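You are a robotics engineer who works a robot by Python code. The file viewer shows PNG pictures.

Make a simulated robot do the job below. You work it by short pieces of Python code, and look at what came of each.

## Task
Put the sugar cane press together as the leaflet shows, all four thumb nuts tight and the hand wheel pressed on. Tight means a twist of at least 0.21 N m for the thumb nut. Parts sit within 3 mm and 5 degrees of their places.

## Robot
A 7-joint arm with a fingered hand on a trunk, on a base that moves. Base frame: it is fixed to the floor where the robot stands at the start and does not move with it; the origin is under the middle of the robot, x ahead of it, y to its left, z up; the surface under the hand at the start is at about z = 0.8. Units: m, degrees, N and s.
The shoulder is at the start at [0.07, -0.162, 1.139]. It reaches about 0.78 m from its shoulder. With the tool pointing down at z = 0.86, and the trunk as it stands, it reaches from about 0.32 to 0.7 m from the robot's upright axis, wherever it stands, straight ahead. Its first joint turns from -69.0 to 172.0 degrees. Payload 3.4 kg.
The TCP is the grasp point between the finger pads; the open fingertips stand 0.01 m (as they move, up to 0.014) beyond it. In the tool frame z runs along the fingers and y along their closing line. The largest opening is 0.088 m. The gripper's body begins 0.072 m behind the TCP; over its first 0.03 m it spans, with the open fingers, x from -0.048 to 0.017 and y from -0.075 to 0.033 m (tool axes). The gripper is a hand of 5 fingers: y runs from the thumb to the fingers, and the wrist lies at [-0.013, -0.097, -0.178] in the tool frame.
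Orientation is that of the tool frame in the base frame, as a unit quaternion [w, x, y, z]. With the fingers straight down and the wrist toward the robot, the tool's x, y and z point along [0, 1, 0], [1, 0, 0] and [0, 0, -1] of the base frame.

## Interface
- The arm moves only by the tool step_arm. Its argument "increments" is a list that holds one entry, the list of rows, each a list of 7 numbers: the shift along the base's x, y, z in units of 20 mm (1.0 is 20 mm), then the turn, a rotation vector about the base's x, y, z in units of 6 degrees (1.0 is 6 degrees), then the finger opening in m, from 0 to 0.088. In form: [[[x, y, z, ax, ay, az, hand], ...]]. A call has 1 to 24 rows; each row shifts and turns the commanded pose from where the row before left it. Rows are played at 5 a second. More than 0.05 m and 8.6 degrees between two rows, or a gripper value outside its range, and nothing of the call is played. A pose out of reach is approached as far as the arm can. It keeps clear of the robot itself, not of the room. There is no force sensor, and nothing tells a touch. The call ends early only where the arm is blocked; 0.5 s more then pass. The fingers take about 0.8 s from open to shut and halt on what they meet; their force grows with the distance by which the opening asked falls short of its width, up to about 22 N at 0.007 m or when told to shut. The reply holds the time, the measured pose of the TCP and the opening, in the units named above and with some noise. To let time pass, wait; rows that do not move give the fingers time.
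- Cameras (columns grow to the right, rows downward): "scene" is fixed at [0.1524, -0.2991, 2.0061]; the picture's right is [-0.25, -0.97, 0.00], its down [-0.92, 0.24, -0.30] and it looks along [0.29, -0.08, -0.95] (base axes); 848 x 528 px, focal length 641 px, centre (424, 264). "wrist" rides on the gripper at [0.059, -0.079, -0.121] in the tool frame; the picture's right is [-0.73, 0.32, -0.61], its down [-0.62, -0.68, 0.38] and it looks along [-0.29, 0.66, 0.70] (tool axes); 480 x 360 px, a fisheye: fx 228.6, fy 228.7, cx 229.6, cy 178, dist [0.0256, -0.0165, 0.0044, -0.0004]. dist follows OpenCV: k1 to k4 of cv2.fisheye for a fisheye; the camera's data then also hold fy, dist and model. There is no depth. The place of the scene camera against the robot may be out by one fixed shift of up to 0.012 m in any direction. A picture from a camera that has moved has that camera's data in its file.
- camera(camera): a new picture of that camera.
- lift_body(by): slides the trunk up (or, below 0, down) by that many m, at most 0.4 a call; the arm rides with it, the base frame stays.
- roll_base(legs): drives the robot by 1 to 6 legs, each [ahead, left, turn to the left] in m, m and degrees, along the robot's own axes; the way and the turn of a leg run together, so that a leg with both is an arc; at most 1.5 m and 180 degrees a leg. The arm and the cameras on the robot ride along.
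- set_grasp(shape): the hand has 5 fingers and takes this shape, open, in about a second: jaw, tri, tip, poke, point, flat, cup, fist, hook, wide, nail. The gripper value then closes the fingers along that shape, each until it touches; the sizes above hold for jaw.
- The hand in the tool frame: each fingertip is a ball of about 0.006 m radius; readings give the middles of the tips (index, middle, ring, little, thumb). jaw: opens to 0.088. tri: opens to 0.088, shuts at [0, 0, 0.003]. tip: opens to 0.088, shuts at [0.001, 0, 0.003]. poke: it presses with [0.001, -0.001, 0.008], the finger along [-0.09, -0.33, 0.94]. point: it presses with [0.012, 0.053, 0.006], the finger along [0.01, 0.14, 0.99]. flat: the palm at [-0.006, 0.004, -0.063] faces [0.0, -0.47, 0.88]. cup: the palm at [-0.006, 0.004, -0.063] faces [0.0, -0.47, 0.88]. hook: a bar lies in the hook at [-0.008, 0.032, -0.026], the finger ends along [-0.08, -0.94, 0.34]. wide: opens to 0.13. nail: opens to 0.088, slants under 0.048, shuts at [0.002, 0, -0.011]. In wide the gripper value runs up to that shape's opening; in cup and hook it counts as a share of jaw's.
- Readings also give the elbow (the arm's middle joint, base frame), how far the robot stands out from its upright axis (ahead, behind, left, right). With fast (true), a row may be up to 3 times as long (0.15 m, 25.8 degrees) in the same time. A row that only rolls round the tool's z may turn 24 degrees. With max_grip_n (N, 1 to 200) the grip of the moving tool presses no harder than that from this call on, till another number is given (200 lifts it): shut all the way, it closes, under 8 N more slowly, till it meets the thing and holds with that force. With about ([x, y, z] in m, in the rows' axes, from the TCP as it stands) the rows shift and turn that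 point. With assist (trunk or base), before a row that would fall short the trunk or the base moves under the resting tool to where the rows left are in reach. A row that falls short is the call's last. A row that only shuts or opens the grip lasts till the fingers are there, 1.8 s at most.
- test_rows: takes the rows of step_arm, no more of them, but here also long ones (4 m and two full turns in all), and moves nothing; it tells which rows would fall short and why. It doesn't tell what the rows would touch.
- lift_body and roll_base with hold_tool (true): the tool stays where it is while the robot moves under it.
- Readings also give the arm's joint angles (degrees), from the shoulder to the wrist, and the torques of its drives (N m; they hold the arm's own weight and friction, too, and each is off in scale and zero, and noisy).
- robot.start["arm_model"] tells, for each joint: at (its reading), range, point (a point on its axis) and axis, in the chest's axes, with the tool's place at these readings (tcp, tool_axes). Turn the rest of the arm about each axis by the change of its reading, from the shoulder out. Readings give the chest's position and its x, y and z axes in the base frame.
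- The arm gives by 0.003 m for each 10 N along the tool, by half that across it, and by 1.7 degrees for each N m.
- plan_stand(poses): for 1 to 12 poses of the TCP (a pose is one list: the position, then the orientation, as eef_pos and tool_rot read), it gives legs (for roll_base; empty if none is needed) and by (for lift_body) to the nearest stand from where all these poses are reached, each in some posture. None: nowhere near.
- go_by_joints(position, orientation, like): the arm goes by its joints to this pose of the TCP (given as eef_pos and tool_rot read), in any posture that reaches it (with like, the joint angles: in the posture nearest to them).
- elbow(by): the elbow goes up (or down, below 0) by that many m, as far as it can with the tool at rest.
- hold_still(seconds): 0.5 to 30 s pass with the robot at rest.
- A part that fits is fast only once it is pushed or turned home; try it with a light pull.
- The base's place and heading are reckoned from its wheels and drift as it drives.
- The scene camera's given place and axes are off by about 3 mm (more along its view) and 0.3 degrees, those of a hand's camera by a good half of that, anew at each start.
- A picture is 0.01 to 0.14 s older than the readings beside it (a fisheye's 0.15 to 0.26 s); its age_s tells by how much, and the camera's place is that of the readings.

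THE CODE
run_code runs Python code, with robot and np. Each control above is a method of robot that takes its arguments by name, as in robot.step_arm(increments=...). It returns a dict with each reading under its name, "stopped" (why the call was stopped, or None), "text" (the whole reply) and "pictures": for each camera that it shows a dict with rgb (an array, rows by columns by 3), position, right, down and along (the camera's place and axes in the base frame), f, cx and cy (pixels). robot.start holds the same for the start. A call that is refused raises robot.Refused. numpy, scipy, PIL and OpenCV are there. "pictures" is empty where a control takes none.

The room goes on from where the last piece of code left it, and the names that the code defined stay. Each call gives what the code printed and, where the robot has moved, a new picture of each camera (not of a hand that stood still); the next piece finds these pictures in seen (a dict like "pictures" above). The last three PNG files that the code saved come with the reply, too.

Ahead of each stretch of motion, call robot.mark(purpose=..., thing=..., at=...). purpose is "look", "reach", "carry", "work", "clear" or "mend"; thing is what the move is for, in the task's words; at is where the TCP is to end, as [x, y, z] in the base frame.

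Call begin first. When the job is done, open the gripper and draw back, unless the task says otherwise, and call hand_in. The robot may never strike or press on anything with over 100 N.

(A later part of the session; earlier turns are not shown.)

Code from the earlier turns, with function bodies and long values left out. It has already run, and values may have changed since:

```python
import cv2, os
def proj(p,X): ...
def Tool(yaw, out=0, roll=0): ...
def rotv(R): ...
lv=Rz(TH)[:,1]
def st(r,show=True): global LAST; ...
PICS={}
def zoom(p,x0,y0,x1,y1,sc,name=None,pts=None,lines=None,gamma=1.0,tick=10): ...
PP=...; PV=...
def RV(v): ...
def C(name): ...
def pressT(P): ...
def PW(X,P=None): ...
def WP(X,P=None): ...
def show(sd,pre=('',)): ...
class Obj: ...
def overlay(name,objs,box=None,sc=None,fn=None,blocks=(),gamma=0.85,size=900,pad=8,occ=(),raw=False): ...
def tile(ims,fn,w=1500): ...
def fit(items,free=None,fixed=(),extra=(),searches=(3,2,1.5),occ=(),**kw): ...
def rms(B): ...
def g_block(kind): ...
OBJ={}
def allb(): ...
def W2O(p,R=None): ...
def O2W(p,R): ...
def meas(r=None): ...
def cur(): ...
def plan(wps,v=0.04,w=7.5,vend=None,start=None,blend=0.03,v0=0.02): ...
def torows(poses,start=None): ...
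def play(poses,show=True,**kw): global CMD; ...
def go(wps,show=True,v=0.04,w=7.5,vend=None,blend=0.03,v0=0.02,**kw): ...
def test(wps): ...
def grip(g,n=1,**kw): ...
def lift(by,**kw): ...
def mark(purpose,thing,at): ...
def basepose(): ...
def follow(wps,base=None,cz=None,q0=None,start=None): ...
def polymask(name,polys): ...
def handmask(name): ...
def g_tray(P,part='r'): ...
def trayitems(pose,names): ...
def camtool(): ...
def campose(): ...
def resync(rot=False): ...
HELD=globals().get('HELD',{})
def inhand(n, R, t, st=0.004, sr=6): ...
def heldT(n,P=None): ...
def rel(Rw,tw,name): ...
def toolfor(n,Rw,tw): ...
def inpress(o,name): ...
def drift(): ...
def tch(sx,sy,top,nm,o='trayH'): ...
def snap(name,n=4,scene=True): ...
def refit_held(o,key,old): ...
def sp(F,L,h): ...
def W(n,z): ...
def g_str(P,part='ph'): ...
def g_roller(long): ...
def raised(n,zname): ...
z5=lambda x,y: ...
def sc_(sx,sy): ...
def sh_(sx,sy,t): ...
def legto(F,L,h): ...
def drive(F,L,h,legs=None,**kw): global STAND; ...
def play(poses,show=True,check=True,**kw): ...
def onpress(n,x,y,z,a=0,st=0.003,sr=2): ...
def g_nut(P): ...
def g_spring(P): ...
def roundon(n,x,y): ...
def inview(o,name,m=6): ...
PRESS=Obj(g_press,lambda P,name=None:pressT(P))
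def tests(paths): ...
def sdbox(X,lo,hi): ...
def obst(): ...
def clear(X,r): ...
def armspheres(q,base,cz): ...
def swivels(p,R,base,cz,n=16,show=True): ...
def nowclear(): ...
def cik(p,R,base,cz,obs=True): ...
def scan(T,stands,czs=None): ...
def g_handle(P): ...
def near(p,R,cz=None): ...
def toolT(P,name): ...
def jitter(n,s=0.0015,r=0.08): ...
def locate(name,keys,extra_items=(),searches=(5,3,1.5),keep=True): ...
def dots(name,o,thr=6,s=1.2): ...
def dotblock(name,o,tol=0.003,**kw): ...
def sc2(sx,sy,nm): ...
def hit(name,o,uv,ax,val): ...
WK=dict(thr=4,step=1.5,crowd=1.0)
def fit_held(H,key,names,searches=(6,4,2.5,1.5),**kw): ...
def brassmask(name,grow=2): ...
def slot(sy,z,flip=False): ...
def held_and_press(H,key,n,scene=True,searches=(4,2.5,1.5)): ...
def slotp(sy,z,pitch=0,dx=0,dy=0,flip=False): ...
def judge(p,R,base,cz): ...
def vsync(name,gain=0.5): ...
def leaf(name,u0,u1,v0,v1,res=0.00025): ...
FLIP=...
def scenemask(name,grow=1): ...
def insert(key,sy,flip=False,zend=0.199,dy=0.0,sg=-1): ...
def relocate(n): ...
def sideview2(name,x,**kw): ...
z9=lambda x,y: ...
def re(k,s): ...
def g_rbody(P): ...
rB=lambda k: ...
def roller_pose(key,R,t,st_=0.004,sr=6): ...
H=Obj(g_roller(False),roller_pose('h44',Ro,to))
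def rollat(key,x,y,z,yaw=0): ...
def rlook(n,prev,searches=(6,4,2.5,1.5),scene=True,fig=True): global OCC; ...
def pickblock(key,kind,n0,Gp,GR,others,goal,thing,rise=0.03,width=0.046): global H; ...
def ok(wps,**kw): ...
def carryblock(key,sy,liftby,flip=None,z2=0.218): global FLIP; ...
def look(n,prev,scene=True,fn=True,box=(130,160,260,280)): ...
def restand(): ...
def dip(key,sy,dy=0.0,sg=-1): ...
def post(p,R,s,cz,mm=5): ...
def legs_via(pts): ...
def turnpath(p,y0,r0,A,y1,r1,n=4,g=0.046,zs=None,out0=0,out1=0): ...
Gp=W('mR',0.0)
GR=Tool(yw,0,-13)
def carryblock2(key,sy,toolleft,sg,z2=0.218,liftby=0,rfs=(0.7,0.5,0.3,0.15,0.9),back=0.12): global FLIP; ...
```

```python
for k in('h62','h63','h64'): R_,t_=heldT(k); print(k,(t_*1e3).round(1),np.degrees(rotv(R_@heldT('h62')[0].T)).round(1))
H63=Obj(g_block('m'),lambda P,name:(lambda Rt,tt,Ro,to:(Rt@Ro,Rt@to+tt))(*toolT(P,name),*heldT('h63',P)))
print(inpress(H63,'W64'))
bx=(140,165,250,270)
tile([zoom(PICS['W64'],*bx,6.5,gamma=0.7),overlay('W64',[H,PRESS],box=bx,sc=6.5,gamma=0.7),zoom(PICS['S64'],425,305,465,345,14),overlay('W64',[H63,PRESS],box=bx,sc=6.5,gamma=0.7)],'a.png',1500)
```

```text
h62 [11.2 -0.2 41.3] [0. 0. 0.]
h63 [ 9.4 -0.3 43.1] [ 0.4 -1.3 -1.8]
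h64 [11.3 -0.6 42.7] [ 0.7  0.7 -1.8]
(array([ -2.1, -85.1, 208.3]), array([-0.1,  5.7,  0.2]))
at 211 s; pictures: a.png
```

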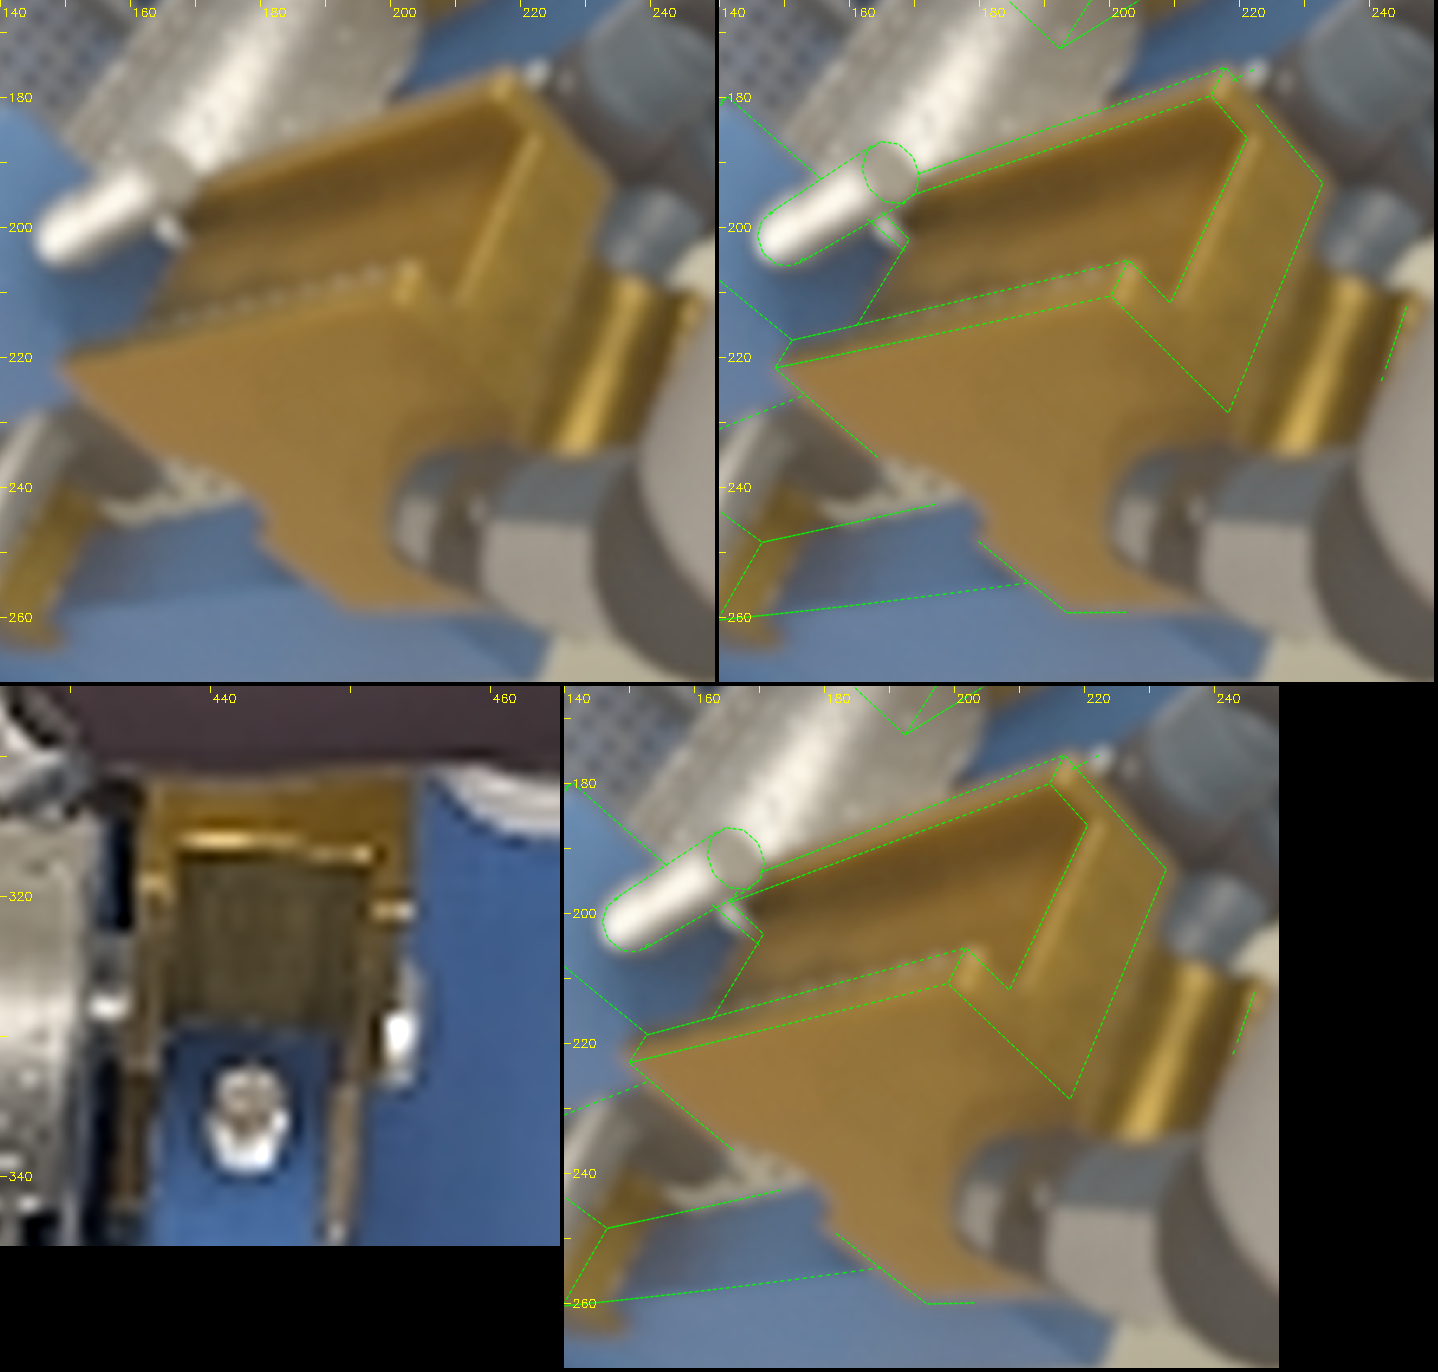

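```python
vsync('W64',0.6)
ps=[]; s=tuple(CMD)
for z_,pt,dx in ((0.2085,7.2,0.0012),(0.2085,7.0,0.0013),(0.2045,5.5,0.0012),(0.198,2.0,0.0008)):
    ps+=plan([toolfor('h64',*slotp(-1,z_,pt,dx=dx,dy=0.0001,flip=FLIP))],v=0.003,w=4,vend=0.003,start=s); s=ps[-1]
play(ps); print(LAST['fingertips']); B=look('65','64')
```

```text
vsync mm [-0.8  0.   0.8] deg [0.02 0.25 0.19]
t 213.2 stop None pos [0.372, -0.3905, 1.0437] q [0.099, 0.178, 0.979, -0.005] w 0.0202 
  j [82.5, 50.9, -105.8, 107.8, -94.0, 31.6, 150.7] tau [14.03, 0.31, 8.09, 1.7, 0.26, -1.54, 0.08] elb [0.1316, -0.6412, 1.3108] base [-0.0725, -0.2143, -10.5] cz 1.3457
  rows 8 err mm [-1.2  0.4 -0.1] deg [0.02 0.01 0.  ]
[[0.0074, 0.0185, 0.0028], [-0.0065, 0.0182, 0.0045], [-0.0206, -0.0033, -0.0549], [-0.0307, -0.0048, -0.0591], [0.0001, -0.0192, 0.0016]]
W65tx=-0.5(0.3)  W65ty=1.2(0.2)  W65tz=-0.6(0.3)
  rot [-0.01  0.08 -0.16] W65:575/0.42
W65tx=-0.4(0.3)  W65ty=1.4(0.2)  W65tz=-0.6(0.3)  h65_rx=-1.14(0.33)  h65_ry=-0.86(0.35)  h65_rz=-0.47(0.36)  h65_tx=0.4(0.4)  h65_ty=-1.1(0.3)  h65_tz=-0.1(0.4)
W65:198/0.44 W65:555/0.39 S65:5/0.27
IN PRESS [ -0.8 -85.5 197.3] [-1.1  1.4 -0.5]
at 213 s; pictures: scene, wrist, a.png
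```

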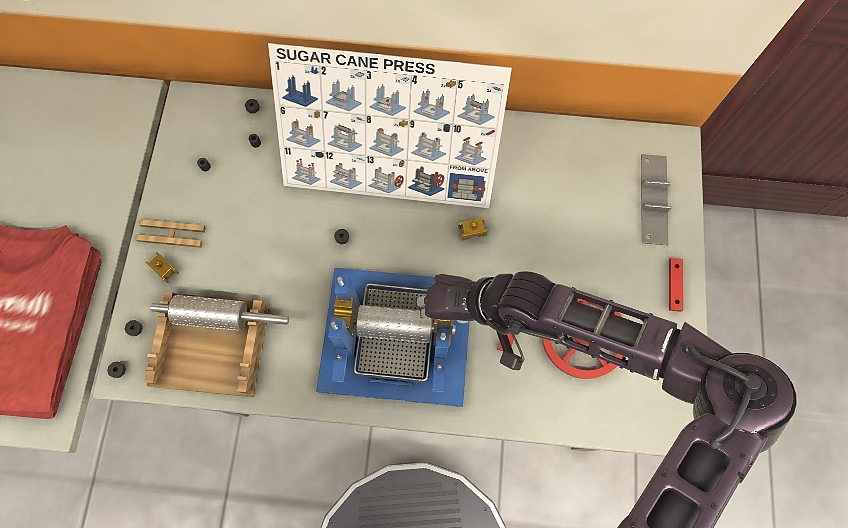

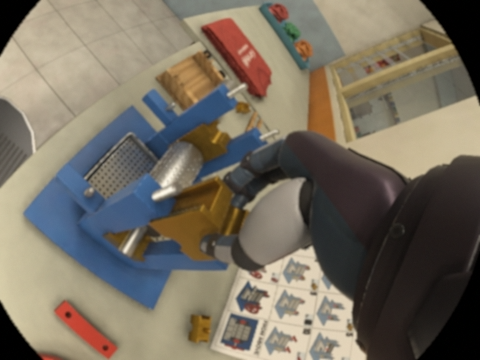

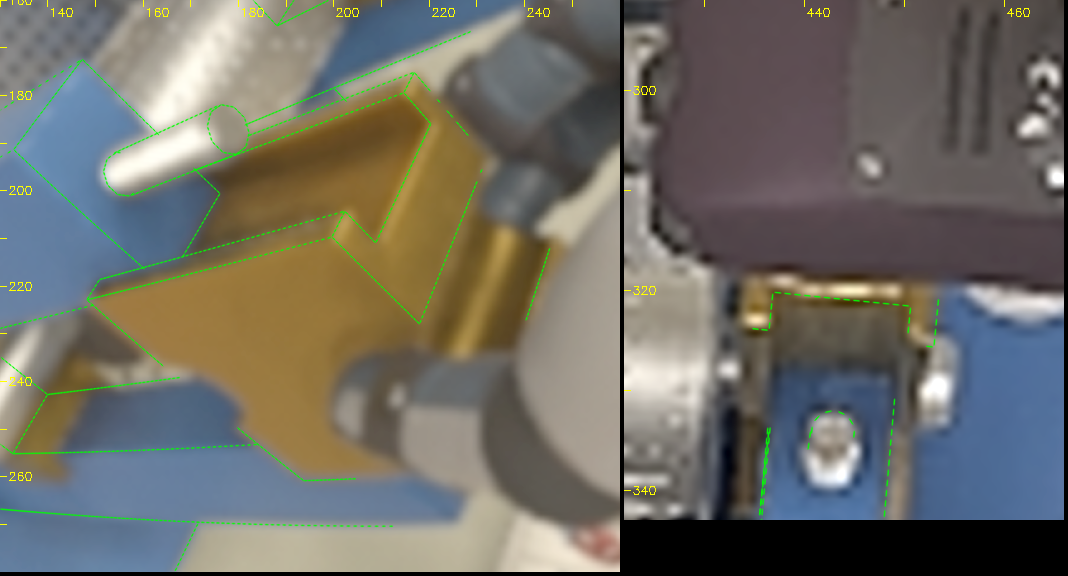

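```python
vsync('W65',0.6)
a=toolfor('h65',*slotp(-1,0.188,0.4,dx=0.0,flip=FLIP)); b=toolfor('h65',*slotp(-1,0.170,0,flip=FLIP)); c=toolfor('h65',*slotp(-1,0.145,0,flip=FLIP))
print(WP(c[0]))
go([a,b,c],v=0.009,w=3,v0=0.005,vend=0.005,blend=0.0); print(LAST['fingertips']); B=look('66','65')
pos,rot=inpress(H,'W66')
if pos[2]<150:
    mark('clear','middle bearing block (right)',cur()[0]+[0,0,0.095])
    grip(0.038); snap('67'); brassmask('W67'); locate('W67',['press'],searches=(6,4,2.5,1.5))
    OBJ['mRP']=Obj(g_block('m'),onpress('mRP',0,-0.085,0.104,st=0.0005,sr=0.7)); PP['mRP_tz']=(0.104,0.01)
    sd,B=fit([(OBJ['mRP'],'W67',WK)],free=['mRP'],occ=[PRESS],searches=(4,2.5,1.5)); show(sd); rms(B)
    tile([overlay('W67',[OBJ['mRP'],PRESS],box=(90,170,240,290),size=700,gamma=0.7,raw=True)],'b.png',1600)
```

```text
vsync mm [-1.6  1.  -0.5] deg [ 0.14  0.18 -0.08]
[ 0.0014 -0.0852  0.1893]
t 214.9 stop None pos [0.371, -0.3921, 0.9913] q [0.11, 0.174, 0.979, 0.001] w 0.02 
  j [76.3, 49.8, -106.2, 103.8, -95.8, 26.2, 146.4] tau [13.74, 1.46, 8.04, 1.21, -0.06, -1.28, 0.12] elb [0.1341, -0.6366, 1.278] base [-0.0725, -0.2142, -10.5] cz 1.3338
  rows 7 err mm [-0.3 -2.1  0.3] deg [-0.26  0.12  0.07]
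[[0.0074, 0.0185, 0.0028], [-0.006, 0.0174, 0.0043], [-0.0206, -0.0033, -0.0549], [-0.0307, -0.0048, -0.0591], [0.0016, -0.0185, 0.0031]]
W66tx=-0.2(0.2)  W66ty=2.2(0.2)  W66tz=2.5(0.3)
  rot [ 0.05  0.02 -0.04] W66:610/0.40
W66tx=-0.2(0.2)  W66ty=2.3(0.2)  W66tz=2.5(0.3)  h66_rx=0.54(0.36)  h66_ry=1.30(0.37)  h66_rz=-0.76(0.37)  h66_tx=-1.7(0.3)  h66_ty=0.1(0.3)  h66_tz=0.1(0.5)
W66:136/0.33 W66:598/0.41 S66:18/0.30
IN PRESS [ -1.6 -85.5 147.6] [ 0.4  1.4 -0.7]
t 216.2 stop None pos [0.3706, -0.3924, 0.9911] q [0.112, 0.175, 0.978, 0.004] w 0.0378 
  j [76.2, 49.9, -106.1, 103.7, -95.9, 26.0, 146.4] tau [11.04, 1.52, 5.55, 0.66, 0.0, -0.51, 0.02] elb [0.131, -0.6386, 1.2723] base [-0.0725, -0.2143, -10.5] cz 1.3339
  rows 1 err mm [-0.7 -2.4  0.1] deg [ 0.05 -0.17 -0.02]
W67tx=-0.9(0.2)  W67ty=0.3(0.2)  W67tz=0.4(0.3)
  rot [ 0.07  0.06 -0.03] W67:623/0.41
mRP_rx=0.04(0.44)  mRP_ry=-0.06(0.36)  mRP_rz=-0.37(0.35)  mRP_tx=-0.0(0.4)  mRP_ty=-85.5(0.3)  mRP_tz=106.8(0.6)
W67:119/0.21
at 216 s; pictures: scene, wrist, a.png, b.png
```

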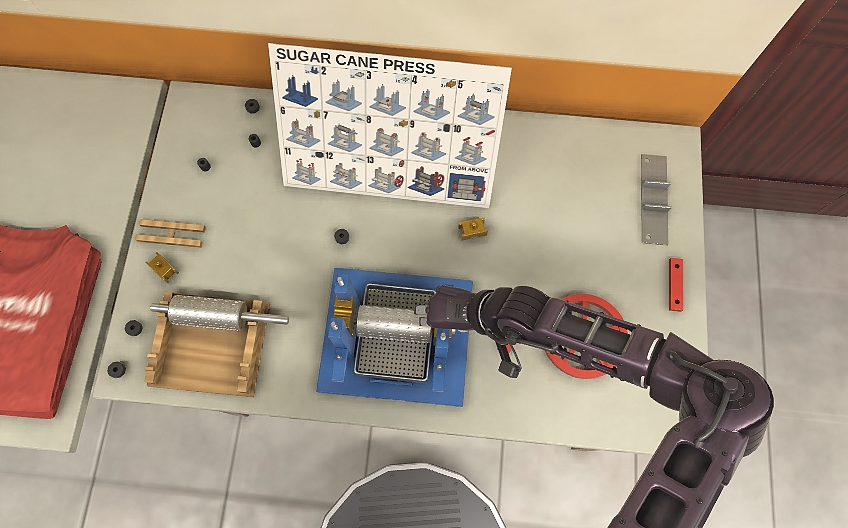

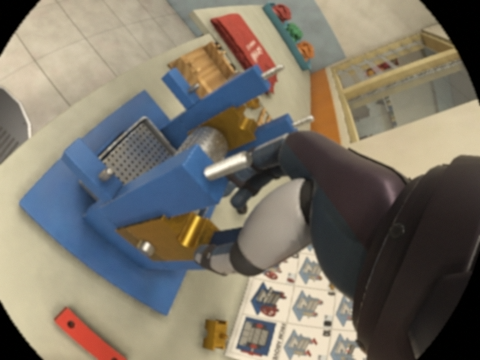

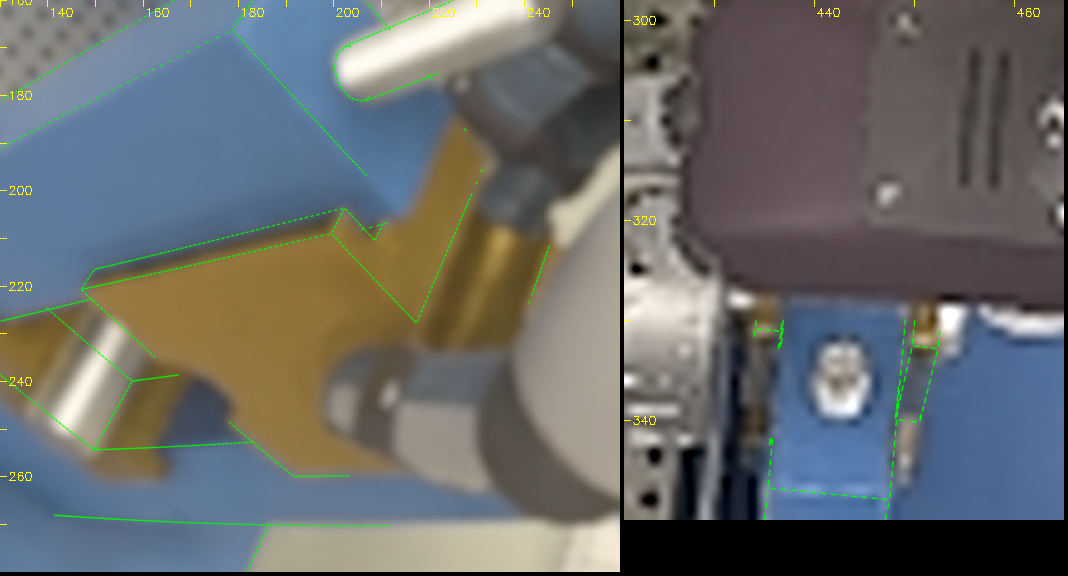

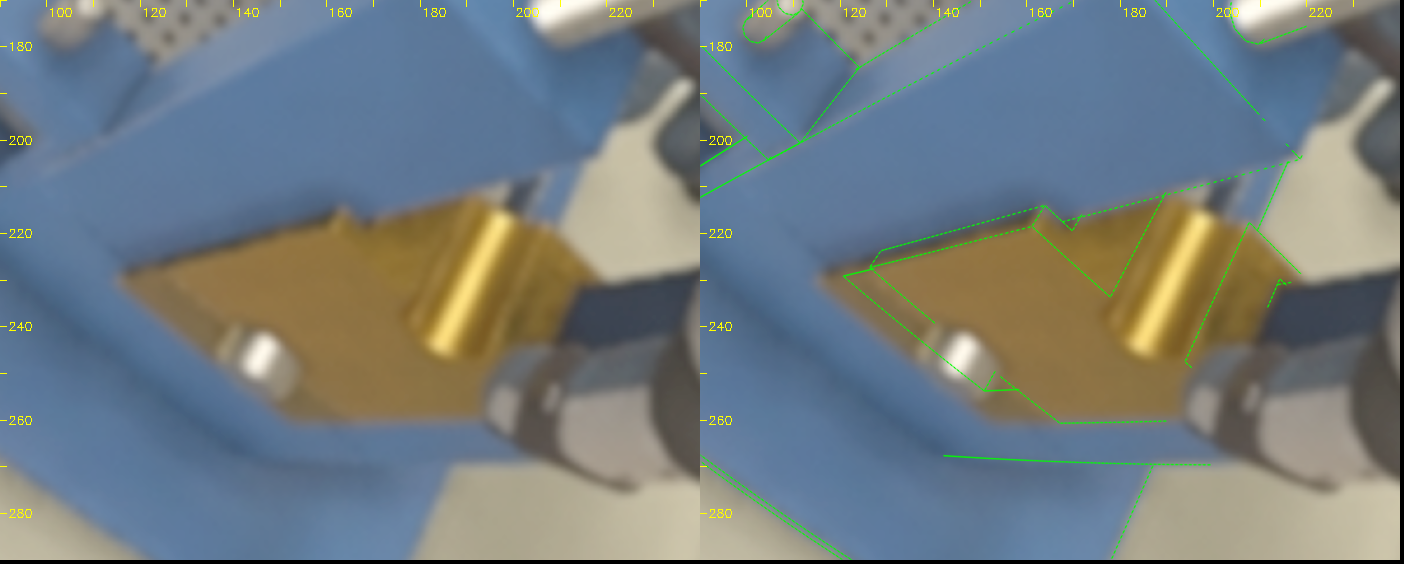

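```python
OBJ['lR']=Obj(g_block('l'),onpress('lR',0,-0.085,0.080,st=0.0005,sr=0.7)); PP['lR_tz']=(0.080,0.01)
def heldobj(kind,key): return Obj(g_block(kind),lambda P,name:(lambda Rt,tt,Ro,to:(Rt@Ro,Rt@to+tt))(*toolT(P,name),*heldT(key,P)))
sd,B=fit([(OBJ['lR'],n,WK) for n in('W66','W65','W64','W60')],free=['lR_'],occ=[PRESS,OBJ['r1P'],heldobj('m','h65')],searches=(3,2,1.5)); show(sd); rms(B)
tile([overlay('W66',[OBJ['lR'],OBJ['r1P']],box=(105,210,185,275),size=600,gamma=0.7,raw=True,occ=[PRESS,heldobj('m','h66')]),overlay('W60',[OBJ['lR'],OBJ['r1P']],box=(240,15,290,60),size=600,gamma=0.7,raw=True,occ=[PRESS])],'a.png',1600)
```

```text
lR_rx=0.24(0.54)  lR_ry=0.39(0.52)  lR_rz=0.22(0.34)  lR_tx=0.7(0.3)  lR_ty=-85.1(0.2)  lR_tz=78.8(0.4)
W66:76/0.36 W65:68/0.73 W64:68/0.29 W60:41/0.54
at 216 s; pictures: a.png
```

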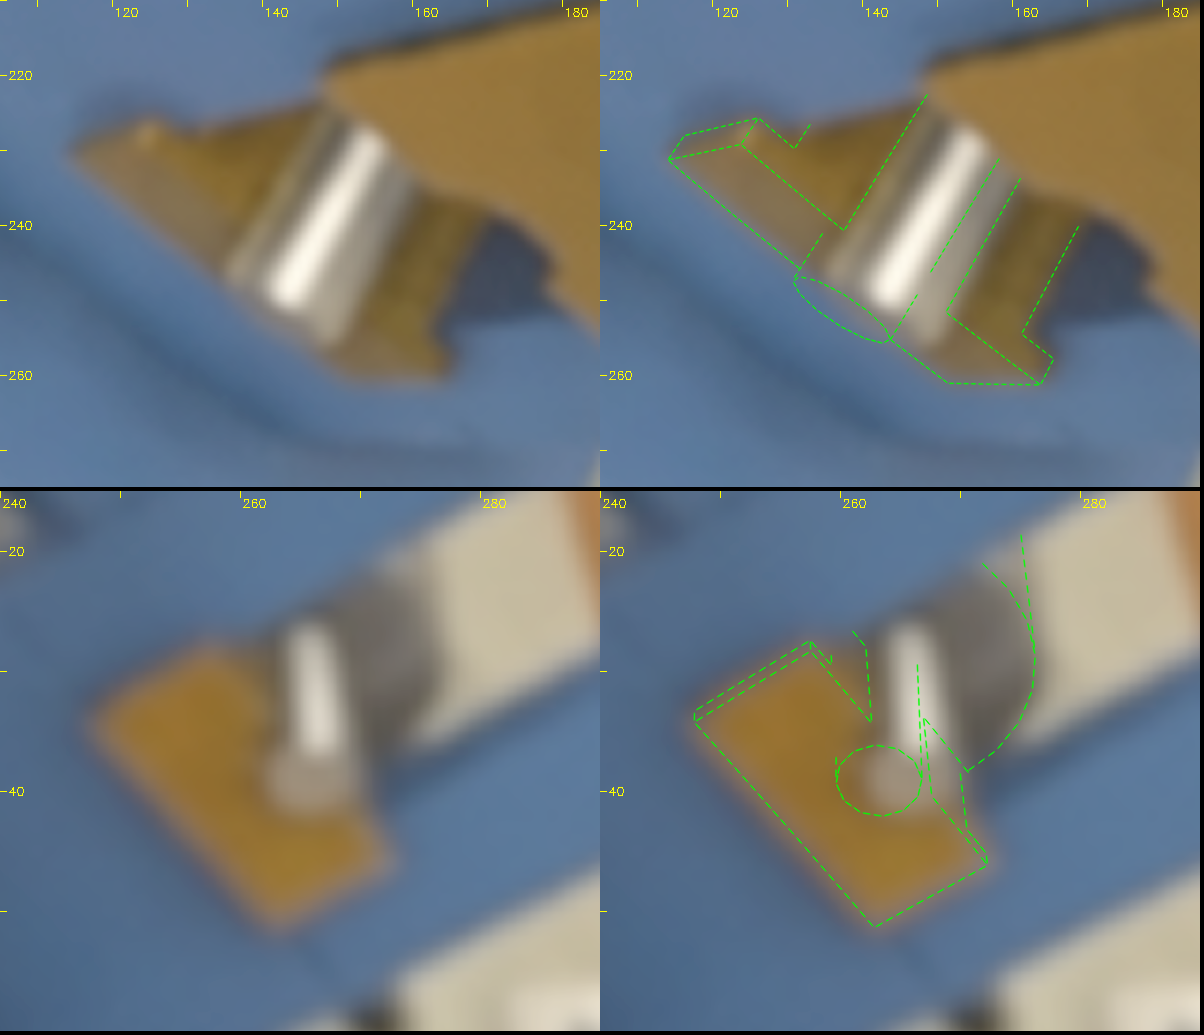

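```python
print({k:round(PV[k]*1e3,1) for k in PV if k[:3] in('tr_','sr_','ro_')})
def faceview(name,R,t,ax,val,u0,u1,v0,v1,res=0.0001,gamma=0.7):
    # plane of an object's frame: ax=1 -> y=val, shows x (right) and z (up)
    V,U=np.meshgrid(np.arange(v1,v0,-res),np.arange(u0,u1,res),indexing='ij'); X=np.zeros(U.shape+(3,)); o=[i for i in range(3) if i!=ax]
    X[...,ax]=val; X[...,o[0]]=U; X[...,o[1]]=V; uv=proj(C(name),X@R.T+t).astype(np.float32)
    im=cv2.remap(PICS[name]['rgb'],uv[...,0],uv[...,1],cv2.INTER_CUBIC); im=np.ascontiguousarray((255*(im/255.)**gamma).astype(np.uint8))
    g=0.005 if res<0.00015 else 0.01
    ov=im.copy()
    for u in np.arange(np.ceil(u0/g)*g,u1,g): c=int(round((u-u0)/res)); cv2.line(ov,(c,0),(c,im.shape[0]),(0,255,255),1)
    for v in np.arange(np.ceil(v0/g)*g,v1,g): r=int(round((v1-v)/res)); cv2.line(ov,(0,r),(im.shape[1],r),(0,255,255),1)
    im=cv2.addWeighted(ov,0.2,im,0.8,0)
    for u in np.arange(np.ceil(u0/g/2)*g*2,u1,g*2): cv2.putText(im,'%d'%round(u*1e3),(int((u-u0)/res)+2,12),0,0.4,(255,255,0),1)
    for v in np.arange(np.ceil(v0/g/2)*g*2,v1,g*2): cv2.putText(im,'%d'%round(v*1e3),(2,int((v1-v)/res)-2),0,0.4,(255,255,0),1)
    return im
ims=[]
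for n,k in(('W62','h62'),('W64','h64')):
    R_,t_=heldobj('m',k).pose(PV,n); sy=np.sign((C(n)['position']-t_)@R_[:,1]); ims.append(faceview(n,R_,t_,1,sy*PV['b_t'],-0.03,0.03,-0.008,0.06,0.00014))
Rp,tp=pressT(PV)
for n in('W60','W61','W62'): ims.append(faceview(n,Rp,tp,1,-0.106,-0.035,0.035,0.07,0.135,0.0002))
ims.append(faceview('W67',Rp,tp,1,-0.0997,-0.035,0.035,0.07,0.17,0.0002))
tile(ims,'a.png',1500)
```

```text
{'tr_l': np.float64(84.5), 'tr_w': np.float64(66.8), 'tr_h': np.float64(27.6), 'tr_t': np.float64(1.0), 'sr_l': np.float64(77.9), 'sr_w': np.float64(60.2), 'sr_z': np.float64(14.7), 'sr_hl': np.float64(14.5), 'sr_hw': np.float64(5.4), 'sr_hh': np.float64(16.9), 'ro_l': np.float64(63.1), 'ro_r': np.float64(27.6), 'ro_s': np.float64(106.6), 'ro_sl': np.float64(150.2), 'ro_ra': 7.0, 'ro_z': np.float64(41.0)}
at 216 s; pictures: a.png
```

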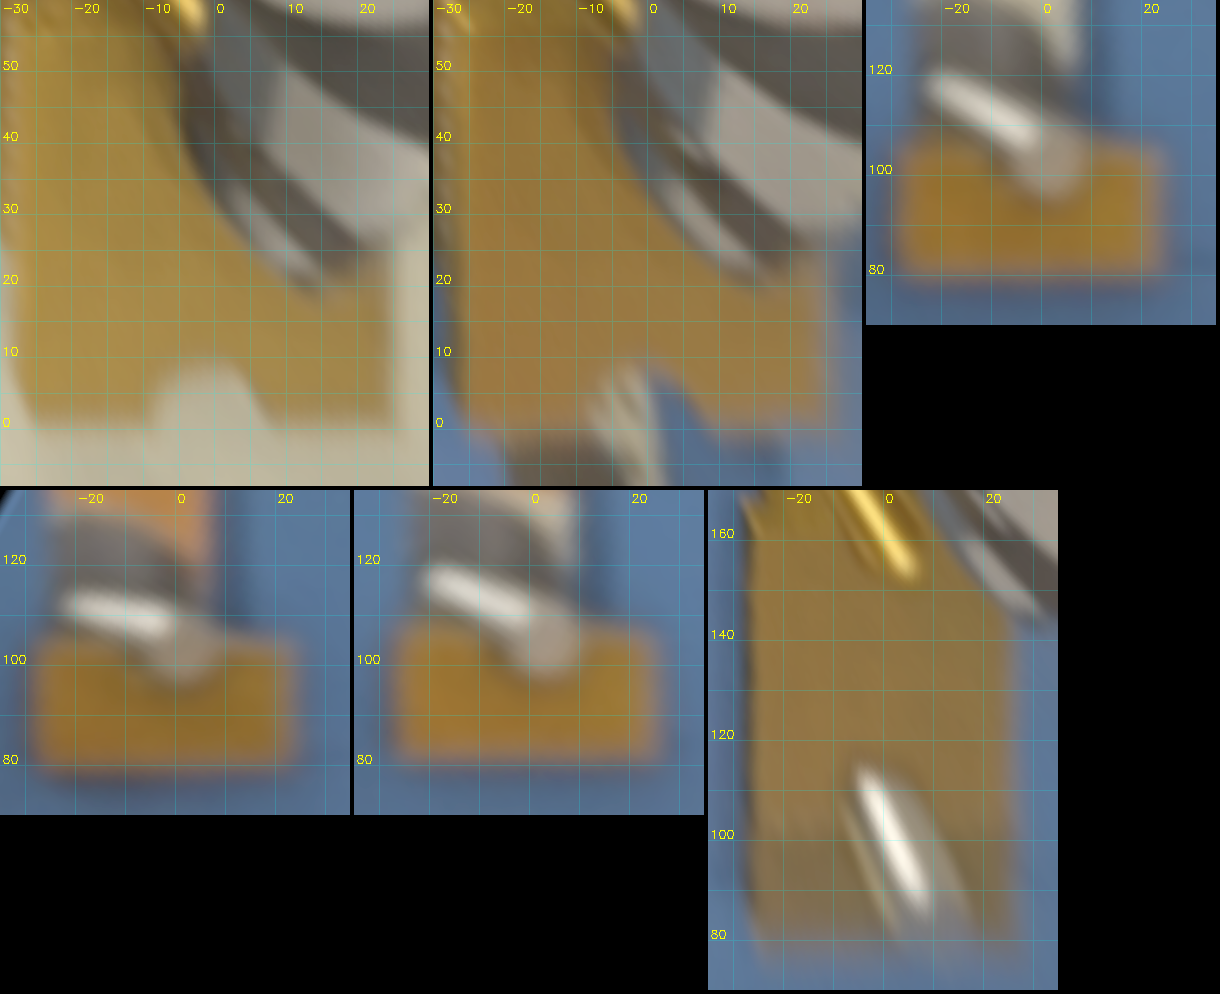

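```python
for k in HELD:
    try:
        R_,t_=heldT(k); n='W'+k[1:]
        print(k,(t_*1e3).round(1),'obj y in tool',R_[:,1].round(2), PICS[n]['read']['gripper_width'] if n in PICS else '', PICS[n]['read'].get('shape') if n in PICS else '')
    except Exception as e: print(k,e)
for n in range(40,54):
    if 'W%d'%n in PICS:
        r=PICS['W%d'%n]['read']; Rt,tt=toolT(PV,'W%d'%n); print(n,(WP(tt)*1e3).round(1),'yaw',round(np.degrees(np.arctan2(Rt[1,1],Rt[0,1])),1),Rt[:,2].round(2),r['gripper_width'],r['joint angles'],r['chest position'][2],PICS['W%d'%n]['stand'])
print(WP(W('r1',0.043)) if 'r1_x' in PV else '',WP(W('r2',0.043)),PV['r2_a'])
```

```text
trH [-10.3  69.5  48. ] obj y in tool [0.99 0.14 0.03]  
trH6 [-9.9 69.8 48.1] obj y in tool [0.99 0.14 0.02]  
trH7 [-11.3  69.9  49.1] obj y in tool [0.99 0.16 0.02]  
sH [-2.6  2.4 26.4] obj y in tool [ 0.98  0.17 -0.07]  
sH14 [-3.6 -0.4 29.2] obj y in tool [ 0.98  0.18 -0.06]  
sH15 [-3.7 -1.  30. ] obj y in tool [ 0.98  0.18 -0.05]  
sH16 [-3.4 -0.9 27.6] obj y in tool [ 0.98  0.18 -0.05]  
h19 [ 1.2  0.8 12.4] obj y in tool [-0.01 -1.   -0.05] 0.0216 jaw
h23 [-6.6  0.3 11.8] obj y in tool [-0.01 -1.   -0.02] 0.0237 tri
h24 [-5.8 -0.7 13.4] obj y in tool [-0.02 -1.   -0.05] 0.0241 tri
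h25 [-4.7 -0.5 14.2] obj y in tool [-0.02 -1.   -0.04] 0.0244 tri
h26 [-3.9 -0.9 14.2] obj y in tool [-0.03 -1.   -0.04] 0.0244 tri
h27 [-4.6  0.1 15.3] obj y in tool [-0.02 -1.   -0.03] 0.0244 tri
h28 [-6.4 -0.2 12.5] obj y in tool [-0.   -1.   -0.02] 0.0247 tri
h29 [-6.9  0.  13.6] obj y in tool [-0.02 -1.   -0.04] 0.0238 tri
h30 [-6.3 -0.6 13.8] obj y in tool [-0.01 -1.   -0.05] 0.0242 tri
h35 [ 0.3 -1.2 12.6] obj y in tool [-0.01 -1.   -0.06] 0.0243 tri
h36 [ 1.6 -0.5 15. ] obj y in tool [-0.   -1.   -0.03] 0.0223 tri
h37 [ 2.7 -1.1 13.1] obj y in tool [-0.02 -1.   -0.04] 0.024 tri
h38 [ 2.3 -1.9 13.4] obj y in tool [ 0.01 -1.   -0.06] 0.0242 tri
h42 [-4.5 -0.  -0.1] obj y in tool [0.99 0.12 0.04] 0.0444 jaw
h44 [-0.1 -1.8 -4.4] obj y in tool [0.99 0.14 0.02] 0.0404 jaw
h45 [ 0.4 -2.  -4.2] obj y in tool [0.99 0.12 0.03] 0.0378 jaw
h46 [ 0.2 -2.5 -5.5] obj y in tool [0.99 0.11 0.01] 0.0376 jaw
h47 [-0.9 -1.8 -5.1] obj y in tool [0.99 0.12 0.03] 0.0376 jaw
h51 [ 9.7 -1.1 43.7] obj y in tool [-0.02 -1.   -0.  ] 0.0207 tri
h52 [10.2 -1.2 45.3] obj y in tool [-0.03 -1.   -0.01] 0.0208 tri
h53 [11.  -0.7 45.1] obj y in tool [-0.01 -1.   -0.  ] 0.0209 tri
h54 [10.6 -0.5 45.7] obj y in tool [-0.   -1.   -0.01] 0.0211 tri
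h55 [12.8 -1.4 45.4] obj y in tool [-0.04 -1.   -0.02] 0.0205 tri
h56 [14.6 -2.1 45.3] obj y in tool [-0.04 -1.   -0.03] 0.0205 tri
h62 [11.2 -0.2 41.3] obj y in tool [-0.03  1.    0.01] 0.0217 tri
h63 [ 9.4 -0.3 43.1] obj y in tool [0.   1.   0.02] 0.021 tri
h64 [11.3 -0.6 42.7] obj y in tool [0.   1.   0.02] 0.0203 tri
h65 [10.9 -1.7 42.9] obj y in tool [0.   1.   0.05] 0.0202 tri
h66 [12.5 -1.7 42.4] obj y in tool [-0.01  1.    0.04] 0.02 tri
40 [-99.5 351.9  99.8] yaw -14.4 [ 0.  0. -1.] 0.0788 [38.7, 60.6, -99.4, 100.4, 6.9, -67.1, 133.4] 1.4168 6
41 [-99.2 352.9  36.8] yaw -14.3 [ 0.  0. -1.] 0.0773 [32.8, 51.4, -98.3, 83.3, 3.4, -59.2, 136.9] 1.4168 6
42 [-99.9 353.   66.1] yaw -14.4 [ 0.  0. -1.] 0.0444 [36.2, 55.8, -99.8, 91.9, 5.1, -63.3, 135.8] 1.417 6
43 [-101.3  350.5   36.7] yaw -14.3 [-0. -0. -1.] 0.074 [33.4, 51.3, -99.2, 83.3, 4.1, -59.5, 136.8] 1.417 6
44 [-99.  350.6  60.6] yaw -14.4 [-0.   -0.01 -1.  ] 0.0404 [35.3, 55.0, -99.0, 90.4, 5.2, -63.1, 135.2] 1.4161 6
45 [  3.1  -1.1 271.2] yaw -12.4 [ 0.01  0.02 -1.  ] 0.0378 [67.7, 121.5, -126.1, 94.7, -5.9, -5.9, 118.7] 1.4266 6
46 [  1.7   0.4 110.1] yaw -12.9 [ 0.02  0.03 -1.  ] 0.0376 [134.2, 140.3, -146.8, 64.9, 74.4, -19.1, -8.2] 1.421 6
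47 [ 2.9  0.3 99.1] yaw -13.0 [ 0.02  0.03 -1.  ] 0.0376 [137.7, 140.6, -148.0, 60.6, 78.7, -18.6, -14.7] 1.4208 6
48 [ 2.4  1.1 95.4] yaw -13.0 [ 0.01  0.03 -1.  ] 0.0751 [138.7, 140.8, -147.8, 59.4, 79.6, -19.3, -16.6] 1.4207 6
49 [245.9 451.4  96.7] yaw -41.2 [-0.15 -0.17 -0.97] 0.0473 [103.6, 68.7, -147.1, 71.1, 68.7, -63.1, 99.1] 1.2287 7
50 [244.  448.9  44.5] yaw -41.7 [-0.16 -0.17 -0.97] 0.0464 [89.3, 66.6, -137.4, 65.6, 67.8, -60.2, 100.9] 1.2171 7
51 [241.3 451.4  74.9] yaw -41.7 [-0.15 -0.17 -0.97] 0.0207 [89.0, 70.6, -129.4, 69.2, 63.1, -65.9, 98.9] 1.2285 7
52 [ -6.   90.1 264.9] yaw -111.7 [-0.18  0.06 -0.98] 0.0208 [33.5, 129.8, -104.6, 115.6, 82.0, -58.3, 143.3] 1.3366 7
53 [  1.   87.3 260.4] yaw -111.6 [-0.2   0.06 -0.98] 0.0209 [33.5, 128.3, -104.9, 113.1, 82.9, -58.5, 141.9] 1.3366 7
[-0.0989  0.3505  0.0413] [0.0007 0.3513 0.0413] -19.88511138247219
at 216 s; pictures: none, as the robot has not moved
```

```python
Rr=Tool(-14.0)
T={'r2':(W('r2',0.038),Rr),'r2h':(W('r2',0.28),Rr),'hi':(PW([0,0,0.275]),Tool(-13)),'in':(PW([0,0,0.156]),Tool(-13))}
for cz in (1.334,1.42):
    print(cz); scan(T,[(F,L,h) for F in(-0.1,-0.05,0.0) for L in(0.0,0.1,0.2) for h in(10,25,40)],czs=[cz])
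T={'tB':(W('tB',0.015),Tool(-56.7,0,-13)),'hi':(PW([0,0.085,0.26]),Tool(-110,0,-13)),'in':(PW([0,0.085,0.188]),Tool(-110,0,-13))}
scan(T,[(F,L,h) for F in(0.0,) for L in(0.1,0.2,0.25) for h in(25,40,50)])
```

```text
1.334
(-0.1, 0.0, 10) r2:m35 c114/115 z1.33 | r2h:m18 c249/255 z1.33 | hi:m30 c130/130 z1.33 | in:m41 c36/36 z1.33
(-0.1, 0.0, 25) r2:m30 c92/115 z1.33 | r2h:m14 c251/255 z1.33 | hi:m27 c130/130 z1.33 | in:m39 c36/36 z1.33
(-0.1, 0.0, 40) r2:m31 c86/115 z1.33 | r2h:m19 c255/255 z1.33 | hi:m19 c130/130 z1.33 | in:m25 c36/36 z1.33
(-0.1, 0.1, 10) r2:m32 c106/115 z1.33 | r2h:m16 c248/255 z1.33 | hi:m38 c130/130 z1.33 | in:m50 c36/36 z1.33
(-0.1, 0.1, 25) r2:m32 c98/115 z1.33 | r2h:m16 c248/255 z1.33 | hi:m26 c130/130 z1.33 | in:m29 c36/36 z1.33
(-0.1, 0.1, 40) r2:m33 c101/115 z1.33 | r2h:m23 c253/255 z1.33 | hi:m26 c130/130 z1.33 | in:m28 c36/36 z1.33
(-0.1, 0.2, 10) r2:m36 c115/115 z1.33 | r2h:m16 c232/255 z1.33 | hi:m40 c130/130 z1.33 | in:m39 c36/36 z1.33
(-0.1, 0.2, 25) r2:m37 c115/115 z1.33 | r2h:m23 c254/255 z1.33 | hi:m28 c130/130 z1.33 | in:m40 c36/36 z1.33
(-0.1, 0.2, 40) r2:m40 c115/115 z1.33 | r2h:m19 c232/255 z1.33 | hi:m23 c130/130 z1.33 | in:m12 c36/36 z1.33
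(-0.05, 0.0, 10) r2:m26 c78/115 z1.33 | r2h:m14 c255/255 z1.33 | hi:m18 c130/130 z1.33 | in:m30 c36/36 z1.33
(-0.05, 0.0, 25) r2:m23 c61/115 z1.33 | r2h:m11 c255/255 z1.33 | hi:m16 c130/130 z1.33 | in:m28 c36/36 z1.33
(-0.05, 0.0, 40) r2:m22 c57/115 z1.33 | r2h:m17 c255/255 z1.33 | hi:m16 c130/130 z1.33 | in:m22 c36/36 z1.33
(-0.05, 0.1, 10) r2:m24 c77/115 z1.33 | r2h:m14 c255/255 z1.33 | hi:m27 c130/130 z1.33 | in:m39 c36/36 z1.33
(-0.05, 0.1, 25) r2:m23 c71/115 z1.33 | r2h:m16 c255/255 z1.33 | hi:m20 c130/130 z1.33 | in:m28 c36/36 z1.33
(-0.05, 0.1, 40) r2:m24 c77/115 z1.33 | r2h:m12 c255/255 z1.33 | hi:m24 c130/130 z1.33 | in:m22 c36/36 z1.33
(-0.05, 0.2, 10) r2:m28 c97/115 z1.33 | r2h:m14 c239/255 z1.33 | hi:m31 c130/130 z1.33 | in:m34 c36/36 z1.33
(-0.05, 0.2, 25) r2:m29 c100/115 z1.33 | r2h:m11 c242/255 z1.33 | hi:m25 c130/130 z1.33 | in:m27 c36/36 z1.33
(-0.05, 0.2, 40) r2:m31 c112/115 z1.33 | r2h:m8 c217/255 z1.33 | hi:m17 c130/130 z1.33 | in:m7 c36/36 z1.33
(0.0, 0.0, 10) r2:m20 c53/115 z1.33 | r2h:m13 c255/255 z1.33 | hi:m7 c130/130 z1.33 | in:m20 c36/36 z1.33
(0.0, 0.0, 25) r2:m16 c65/115 z1.33 | r2h:m6 c255/255 z1.33 | hi:m6 c130/130 z1.33 | in:m19 c36/36 z1.33
(0.0, 0.0, 40) r2:m15 c78/115 z1.33 | r2h:m14 c255/255 z1.33 | hi:m9 c130/130 z1.33 | in:m15 c36/36 z1.33
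(0.0, 0.1, 10) r2:m17 c48/115 z1.33 | r2h:m8 c255/255 z1.33 | hi:m17 c130/130 z1.33 | in:m29 c36/36 z1.33
(0.0, 0.1, 25) r2:m19 c53/115 z1.33 | r2h:m8 c255/255 z1.33 | hi:m15 c130/130 z1.33 | in:m24 c36/36 z1.33
(0.0, 0.1, 40) r2:m19 c53/115 z1.33 | r2h:m2 c255/255 z1.33 | hi:m21 c130/130 z1.33 | in:m15 c36/36 z1.33
(0.0, 0.2, 10) r2:m21 c74/115 z1.33 | r2h:m7 c250/255 z1.33 | hi:m24 c130/130 z1.33 | in:m28 c36/36 z1.33
(0.0, 0.2, 25) r2:m23 c80/115 z1.33 | r2h:m0 c230/255 z1.33 | hi:m24 c130/130 z1.33 | in:m17 c36/36 z1.33
(0.0, 0.2, 40) r2:m26 c94/115 z1.33 | r2h:-- | hi:m10 c130/130 z1.33 | in:m4 c36/36 z1.33
1.42
(-0.1, 0.0, 10) r2:-- | r2h:m20 c251/255 z1.42 | hi:m37 c130/130 z1.42 | in:m50 c36/36 z1.42
(-0.1, 0.0, 25) r2:m21 c115/115 z1.42 | r2h:m19 c253/255 z1.42 | hi:m35 c130/130 z1.42 | in:m51 c36/36 z1.42
(-0.1, 0.0, 40) r2:m43 c115/115 z1.42 | r2h:m15 c255/255 z1.42 | hi:m31 c130/130 z1.42 | in:m6 c36/36 z1.42
(-0.1, 0.1, 10) r2:m33 c115/115 z1.42 | r2h:m20 c250/255 z1.42 | hi:m46 c130/130 z1.42 | in:m65 c36/36 z1.42
(-0.1, 0.1, 25) r2:m44 c115/115 z1.42 | r2h:m19 c252/255 z1.42 | hi:m38 c130/130 z1.42 | in:m25 c36/36 z1.42
(-0.1, 0.1, 40) r2:m43 c115/115 z1.42 | r2h:m18 c245/255 z1.42 | hi:m32 c130/130 z1.42 | in:m23 c36/36 z1.42
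(-0.1, 0.2, 10) r2:m49 c115/115 z1.42 | r2h:m24 c241/255 z1.42 | hi:m49 c130/130 z1.42 | in:m50 c36/36 z1.42
(-0.1, 0.2, 25) r2:m47 c115/115 z1.42 | r2h:m23 c248/255 z1.42 | hi:m41 c130/130 z1.42 | in:m43 c36/36 z1.42
(-0.1, 0.2, 40) r2:m49 c115/115 z1.42 | r2h:m27 c255/255 z1.42 | hi:m23 c130/130 z1.42 | in:m33 c36/36 z1.42
(-0.05, 0.0, 10) r2:-- | r2h:m17 c255/255 z1.42 | hi:m26 c130/130 z1.42 | in:m43 c36/36 z1.42
(-0.05, 0.0, 25) r2:m35 c115/115 z1.42 | r2h:m13 c255/255 z1.42 | hi:m24 c130/130 z1.42 | in:m38 c36/36 z1.42
(-0.05, 0.0, 40) r2:m34 c106/115 z1.42 | r2h:m10 c255/255 z1.42 | hi:m26 c130/130 z1.42 | in:m0 c36/36 z1.42
(-0.05, 0.1, 10) r2:m36 c115/115 z1.42 | r2h:m16 c255/255 z1.42 | hi:m35 c130/130 z1.42 | in:m53 c36/36 z1.42
(-0.05, 0.1, 25) r2:m36 c115/115 z1.42 | r2h:m11 c255/255 z1.42 | hi:m33 c130/130 z1.42 | in:m9 c36/36 z1.42
(-0.05, 0.1, 40) r2:m37 c115/115 z1.42 | r2h:m17 c255/255 z1.42 | hi:m22 c130/130 z1.42 | in:m16 c36/36 z1.42
(-0.05, 0.2, 10) r2:m40 c115/115 z1.42 | r2h:m17 c241/255 z1.42 | hi:m42 c130/130 z1.42 | in:m37 c36/36 z1.42
(-0.05, 0.2, 25) r2:m41 c115/115 z1.42 | r2h:m15 c233/255 z1.42 | hi:m30 c130/130 z1.42 | in:m25 c36/36 z1.42
(-0.05, 0.2, 40) r2:m43 c115/115 z1.42 | r2h:m16 c255/255 z1.42 | hi:m18 c130/130 z1.42 | in:m28 c36/36 z1.42
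(0.0, 0.0, 10) r2:m30 c107/115 z1.42 | r2h:m13 c255/255 z1.42 | hi:m15 c130/130 z1.42 | in:m35 c36/36 z1.42
(0.0, 0.0, 25) r2:m29 c88/115 z1.42 | r2h:m7 c255/255 z1.42 | hi:m14 c130/130 z1.42 | in:m27 c36/36 z1.42
(0.0, 0.0, 40) r2:m29 c82/115 z1.42 | r2h:m5 c255/255 z1.42 | hi:m17 c130/130 z1.42 | in:--
(0.0, 0.1, 10) r2:m31 c98/115 z1.42 | r2h:m9 c255/255 z1.42 | hi:m25 c130/130 z1.42 | in:m43 c36/36 z1.42
(0.0, 0.1, 25) r2:m33 c92/115 z1.42 | r2h:m5 c255/255 z1.42 | hi:m27 c130/130 z1.42 | in:m2 c36/36 z1.42
(0.0, 0.1, 40) r2:m34 c97/115 z1.42 | r2h:m9 c255/255 z1.42 | hi:m15 c130/130 z1.42 | in:m10 c36/36 z1.42
(0.0, 0.2, 10) r2:m37 c114/115 z1.42 | r2h:m11 c255/255 z1.42 | hi:m35 c130/130 z1.42 | in:m20 c36/36 z1.42
(0.0, 0.2, 25) r2:m39 c115/115 z1.42 | r2h:m9 c253/255 z1.42 | hi:m21 c130/130 z1.42 | in:m4 c36/36 z1.42
(0.0, 0.2, 40) r2:m38 c115/115 z1.42 | r2h:m7 c255/255 z1.42 | hi:m6 c130/130 z1.42 | in:m17 c36/36 z1.42
(0.0, 0.1, 25) tB:m7 c92/92 z1.25 | hi:m18 c111/111 z1.35 | in:m17 c46/46 z1.25
(0.0, 0.1, 40) tB:m12 c92/92 z1.30 | hi:m21 c111/111 z1.35 | in:m21 c46/46 z1.25
(0.0, 0.1, 50) tB:m18 c92/92 z1.35 | hi:m24 c111/111 z1.35 | in:m24 c46/46 z1.30
(0.0, 0.2, 25) tB:m16 c92/92 z1.35 | hi:m25 c111/111 z1.35 | in:m26 c46/46 z1.30
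(0.0, 0.2, 40) tB:m24 c92/92 z1.40 | hi:m26 c111/111 z1.35 | in:m30 c46/46 z1.30
(0.0, 0.2, 50) tB:m26 c92/92 z1.40 | hi:m28 c111/111 z1.35 | in:m32 c46/46 z1.30
(0.0, 0.25, 25) tB:m17 c92/92 z1.35 | hi:m26 c111/111 z1.35 | in:m28 c46/46 z1.30
(0.0, 0.25, 40) tB:m26 c92/92 z1.40 | hi:m27 c111/111 z1.35 | in:m31 c46/46 z1.30
(0.0, 0.25, 50) tB:m28 c92/92 z1.40 | hi:m32 c111/111 z1.35 | in:m27 c46/46 z1.25
at 216 s; pictures: none, as the robot has not moved
```

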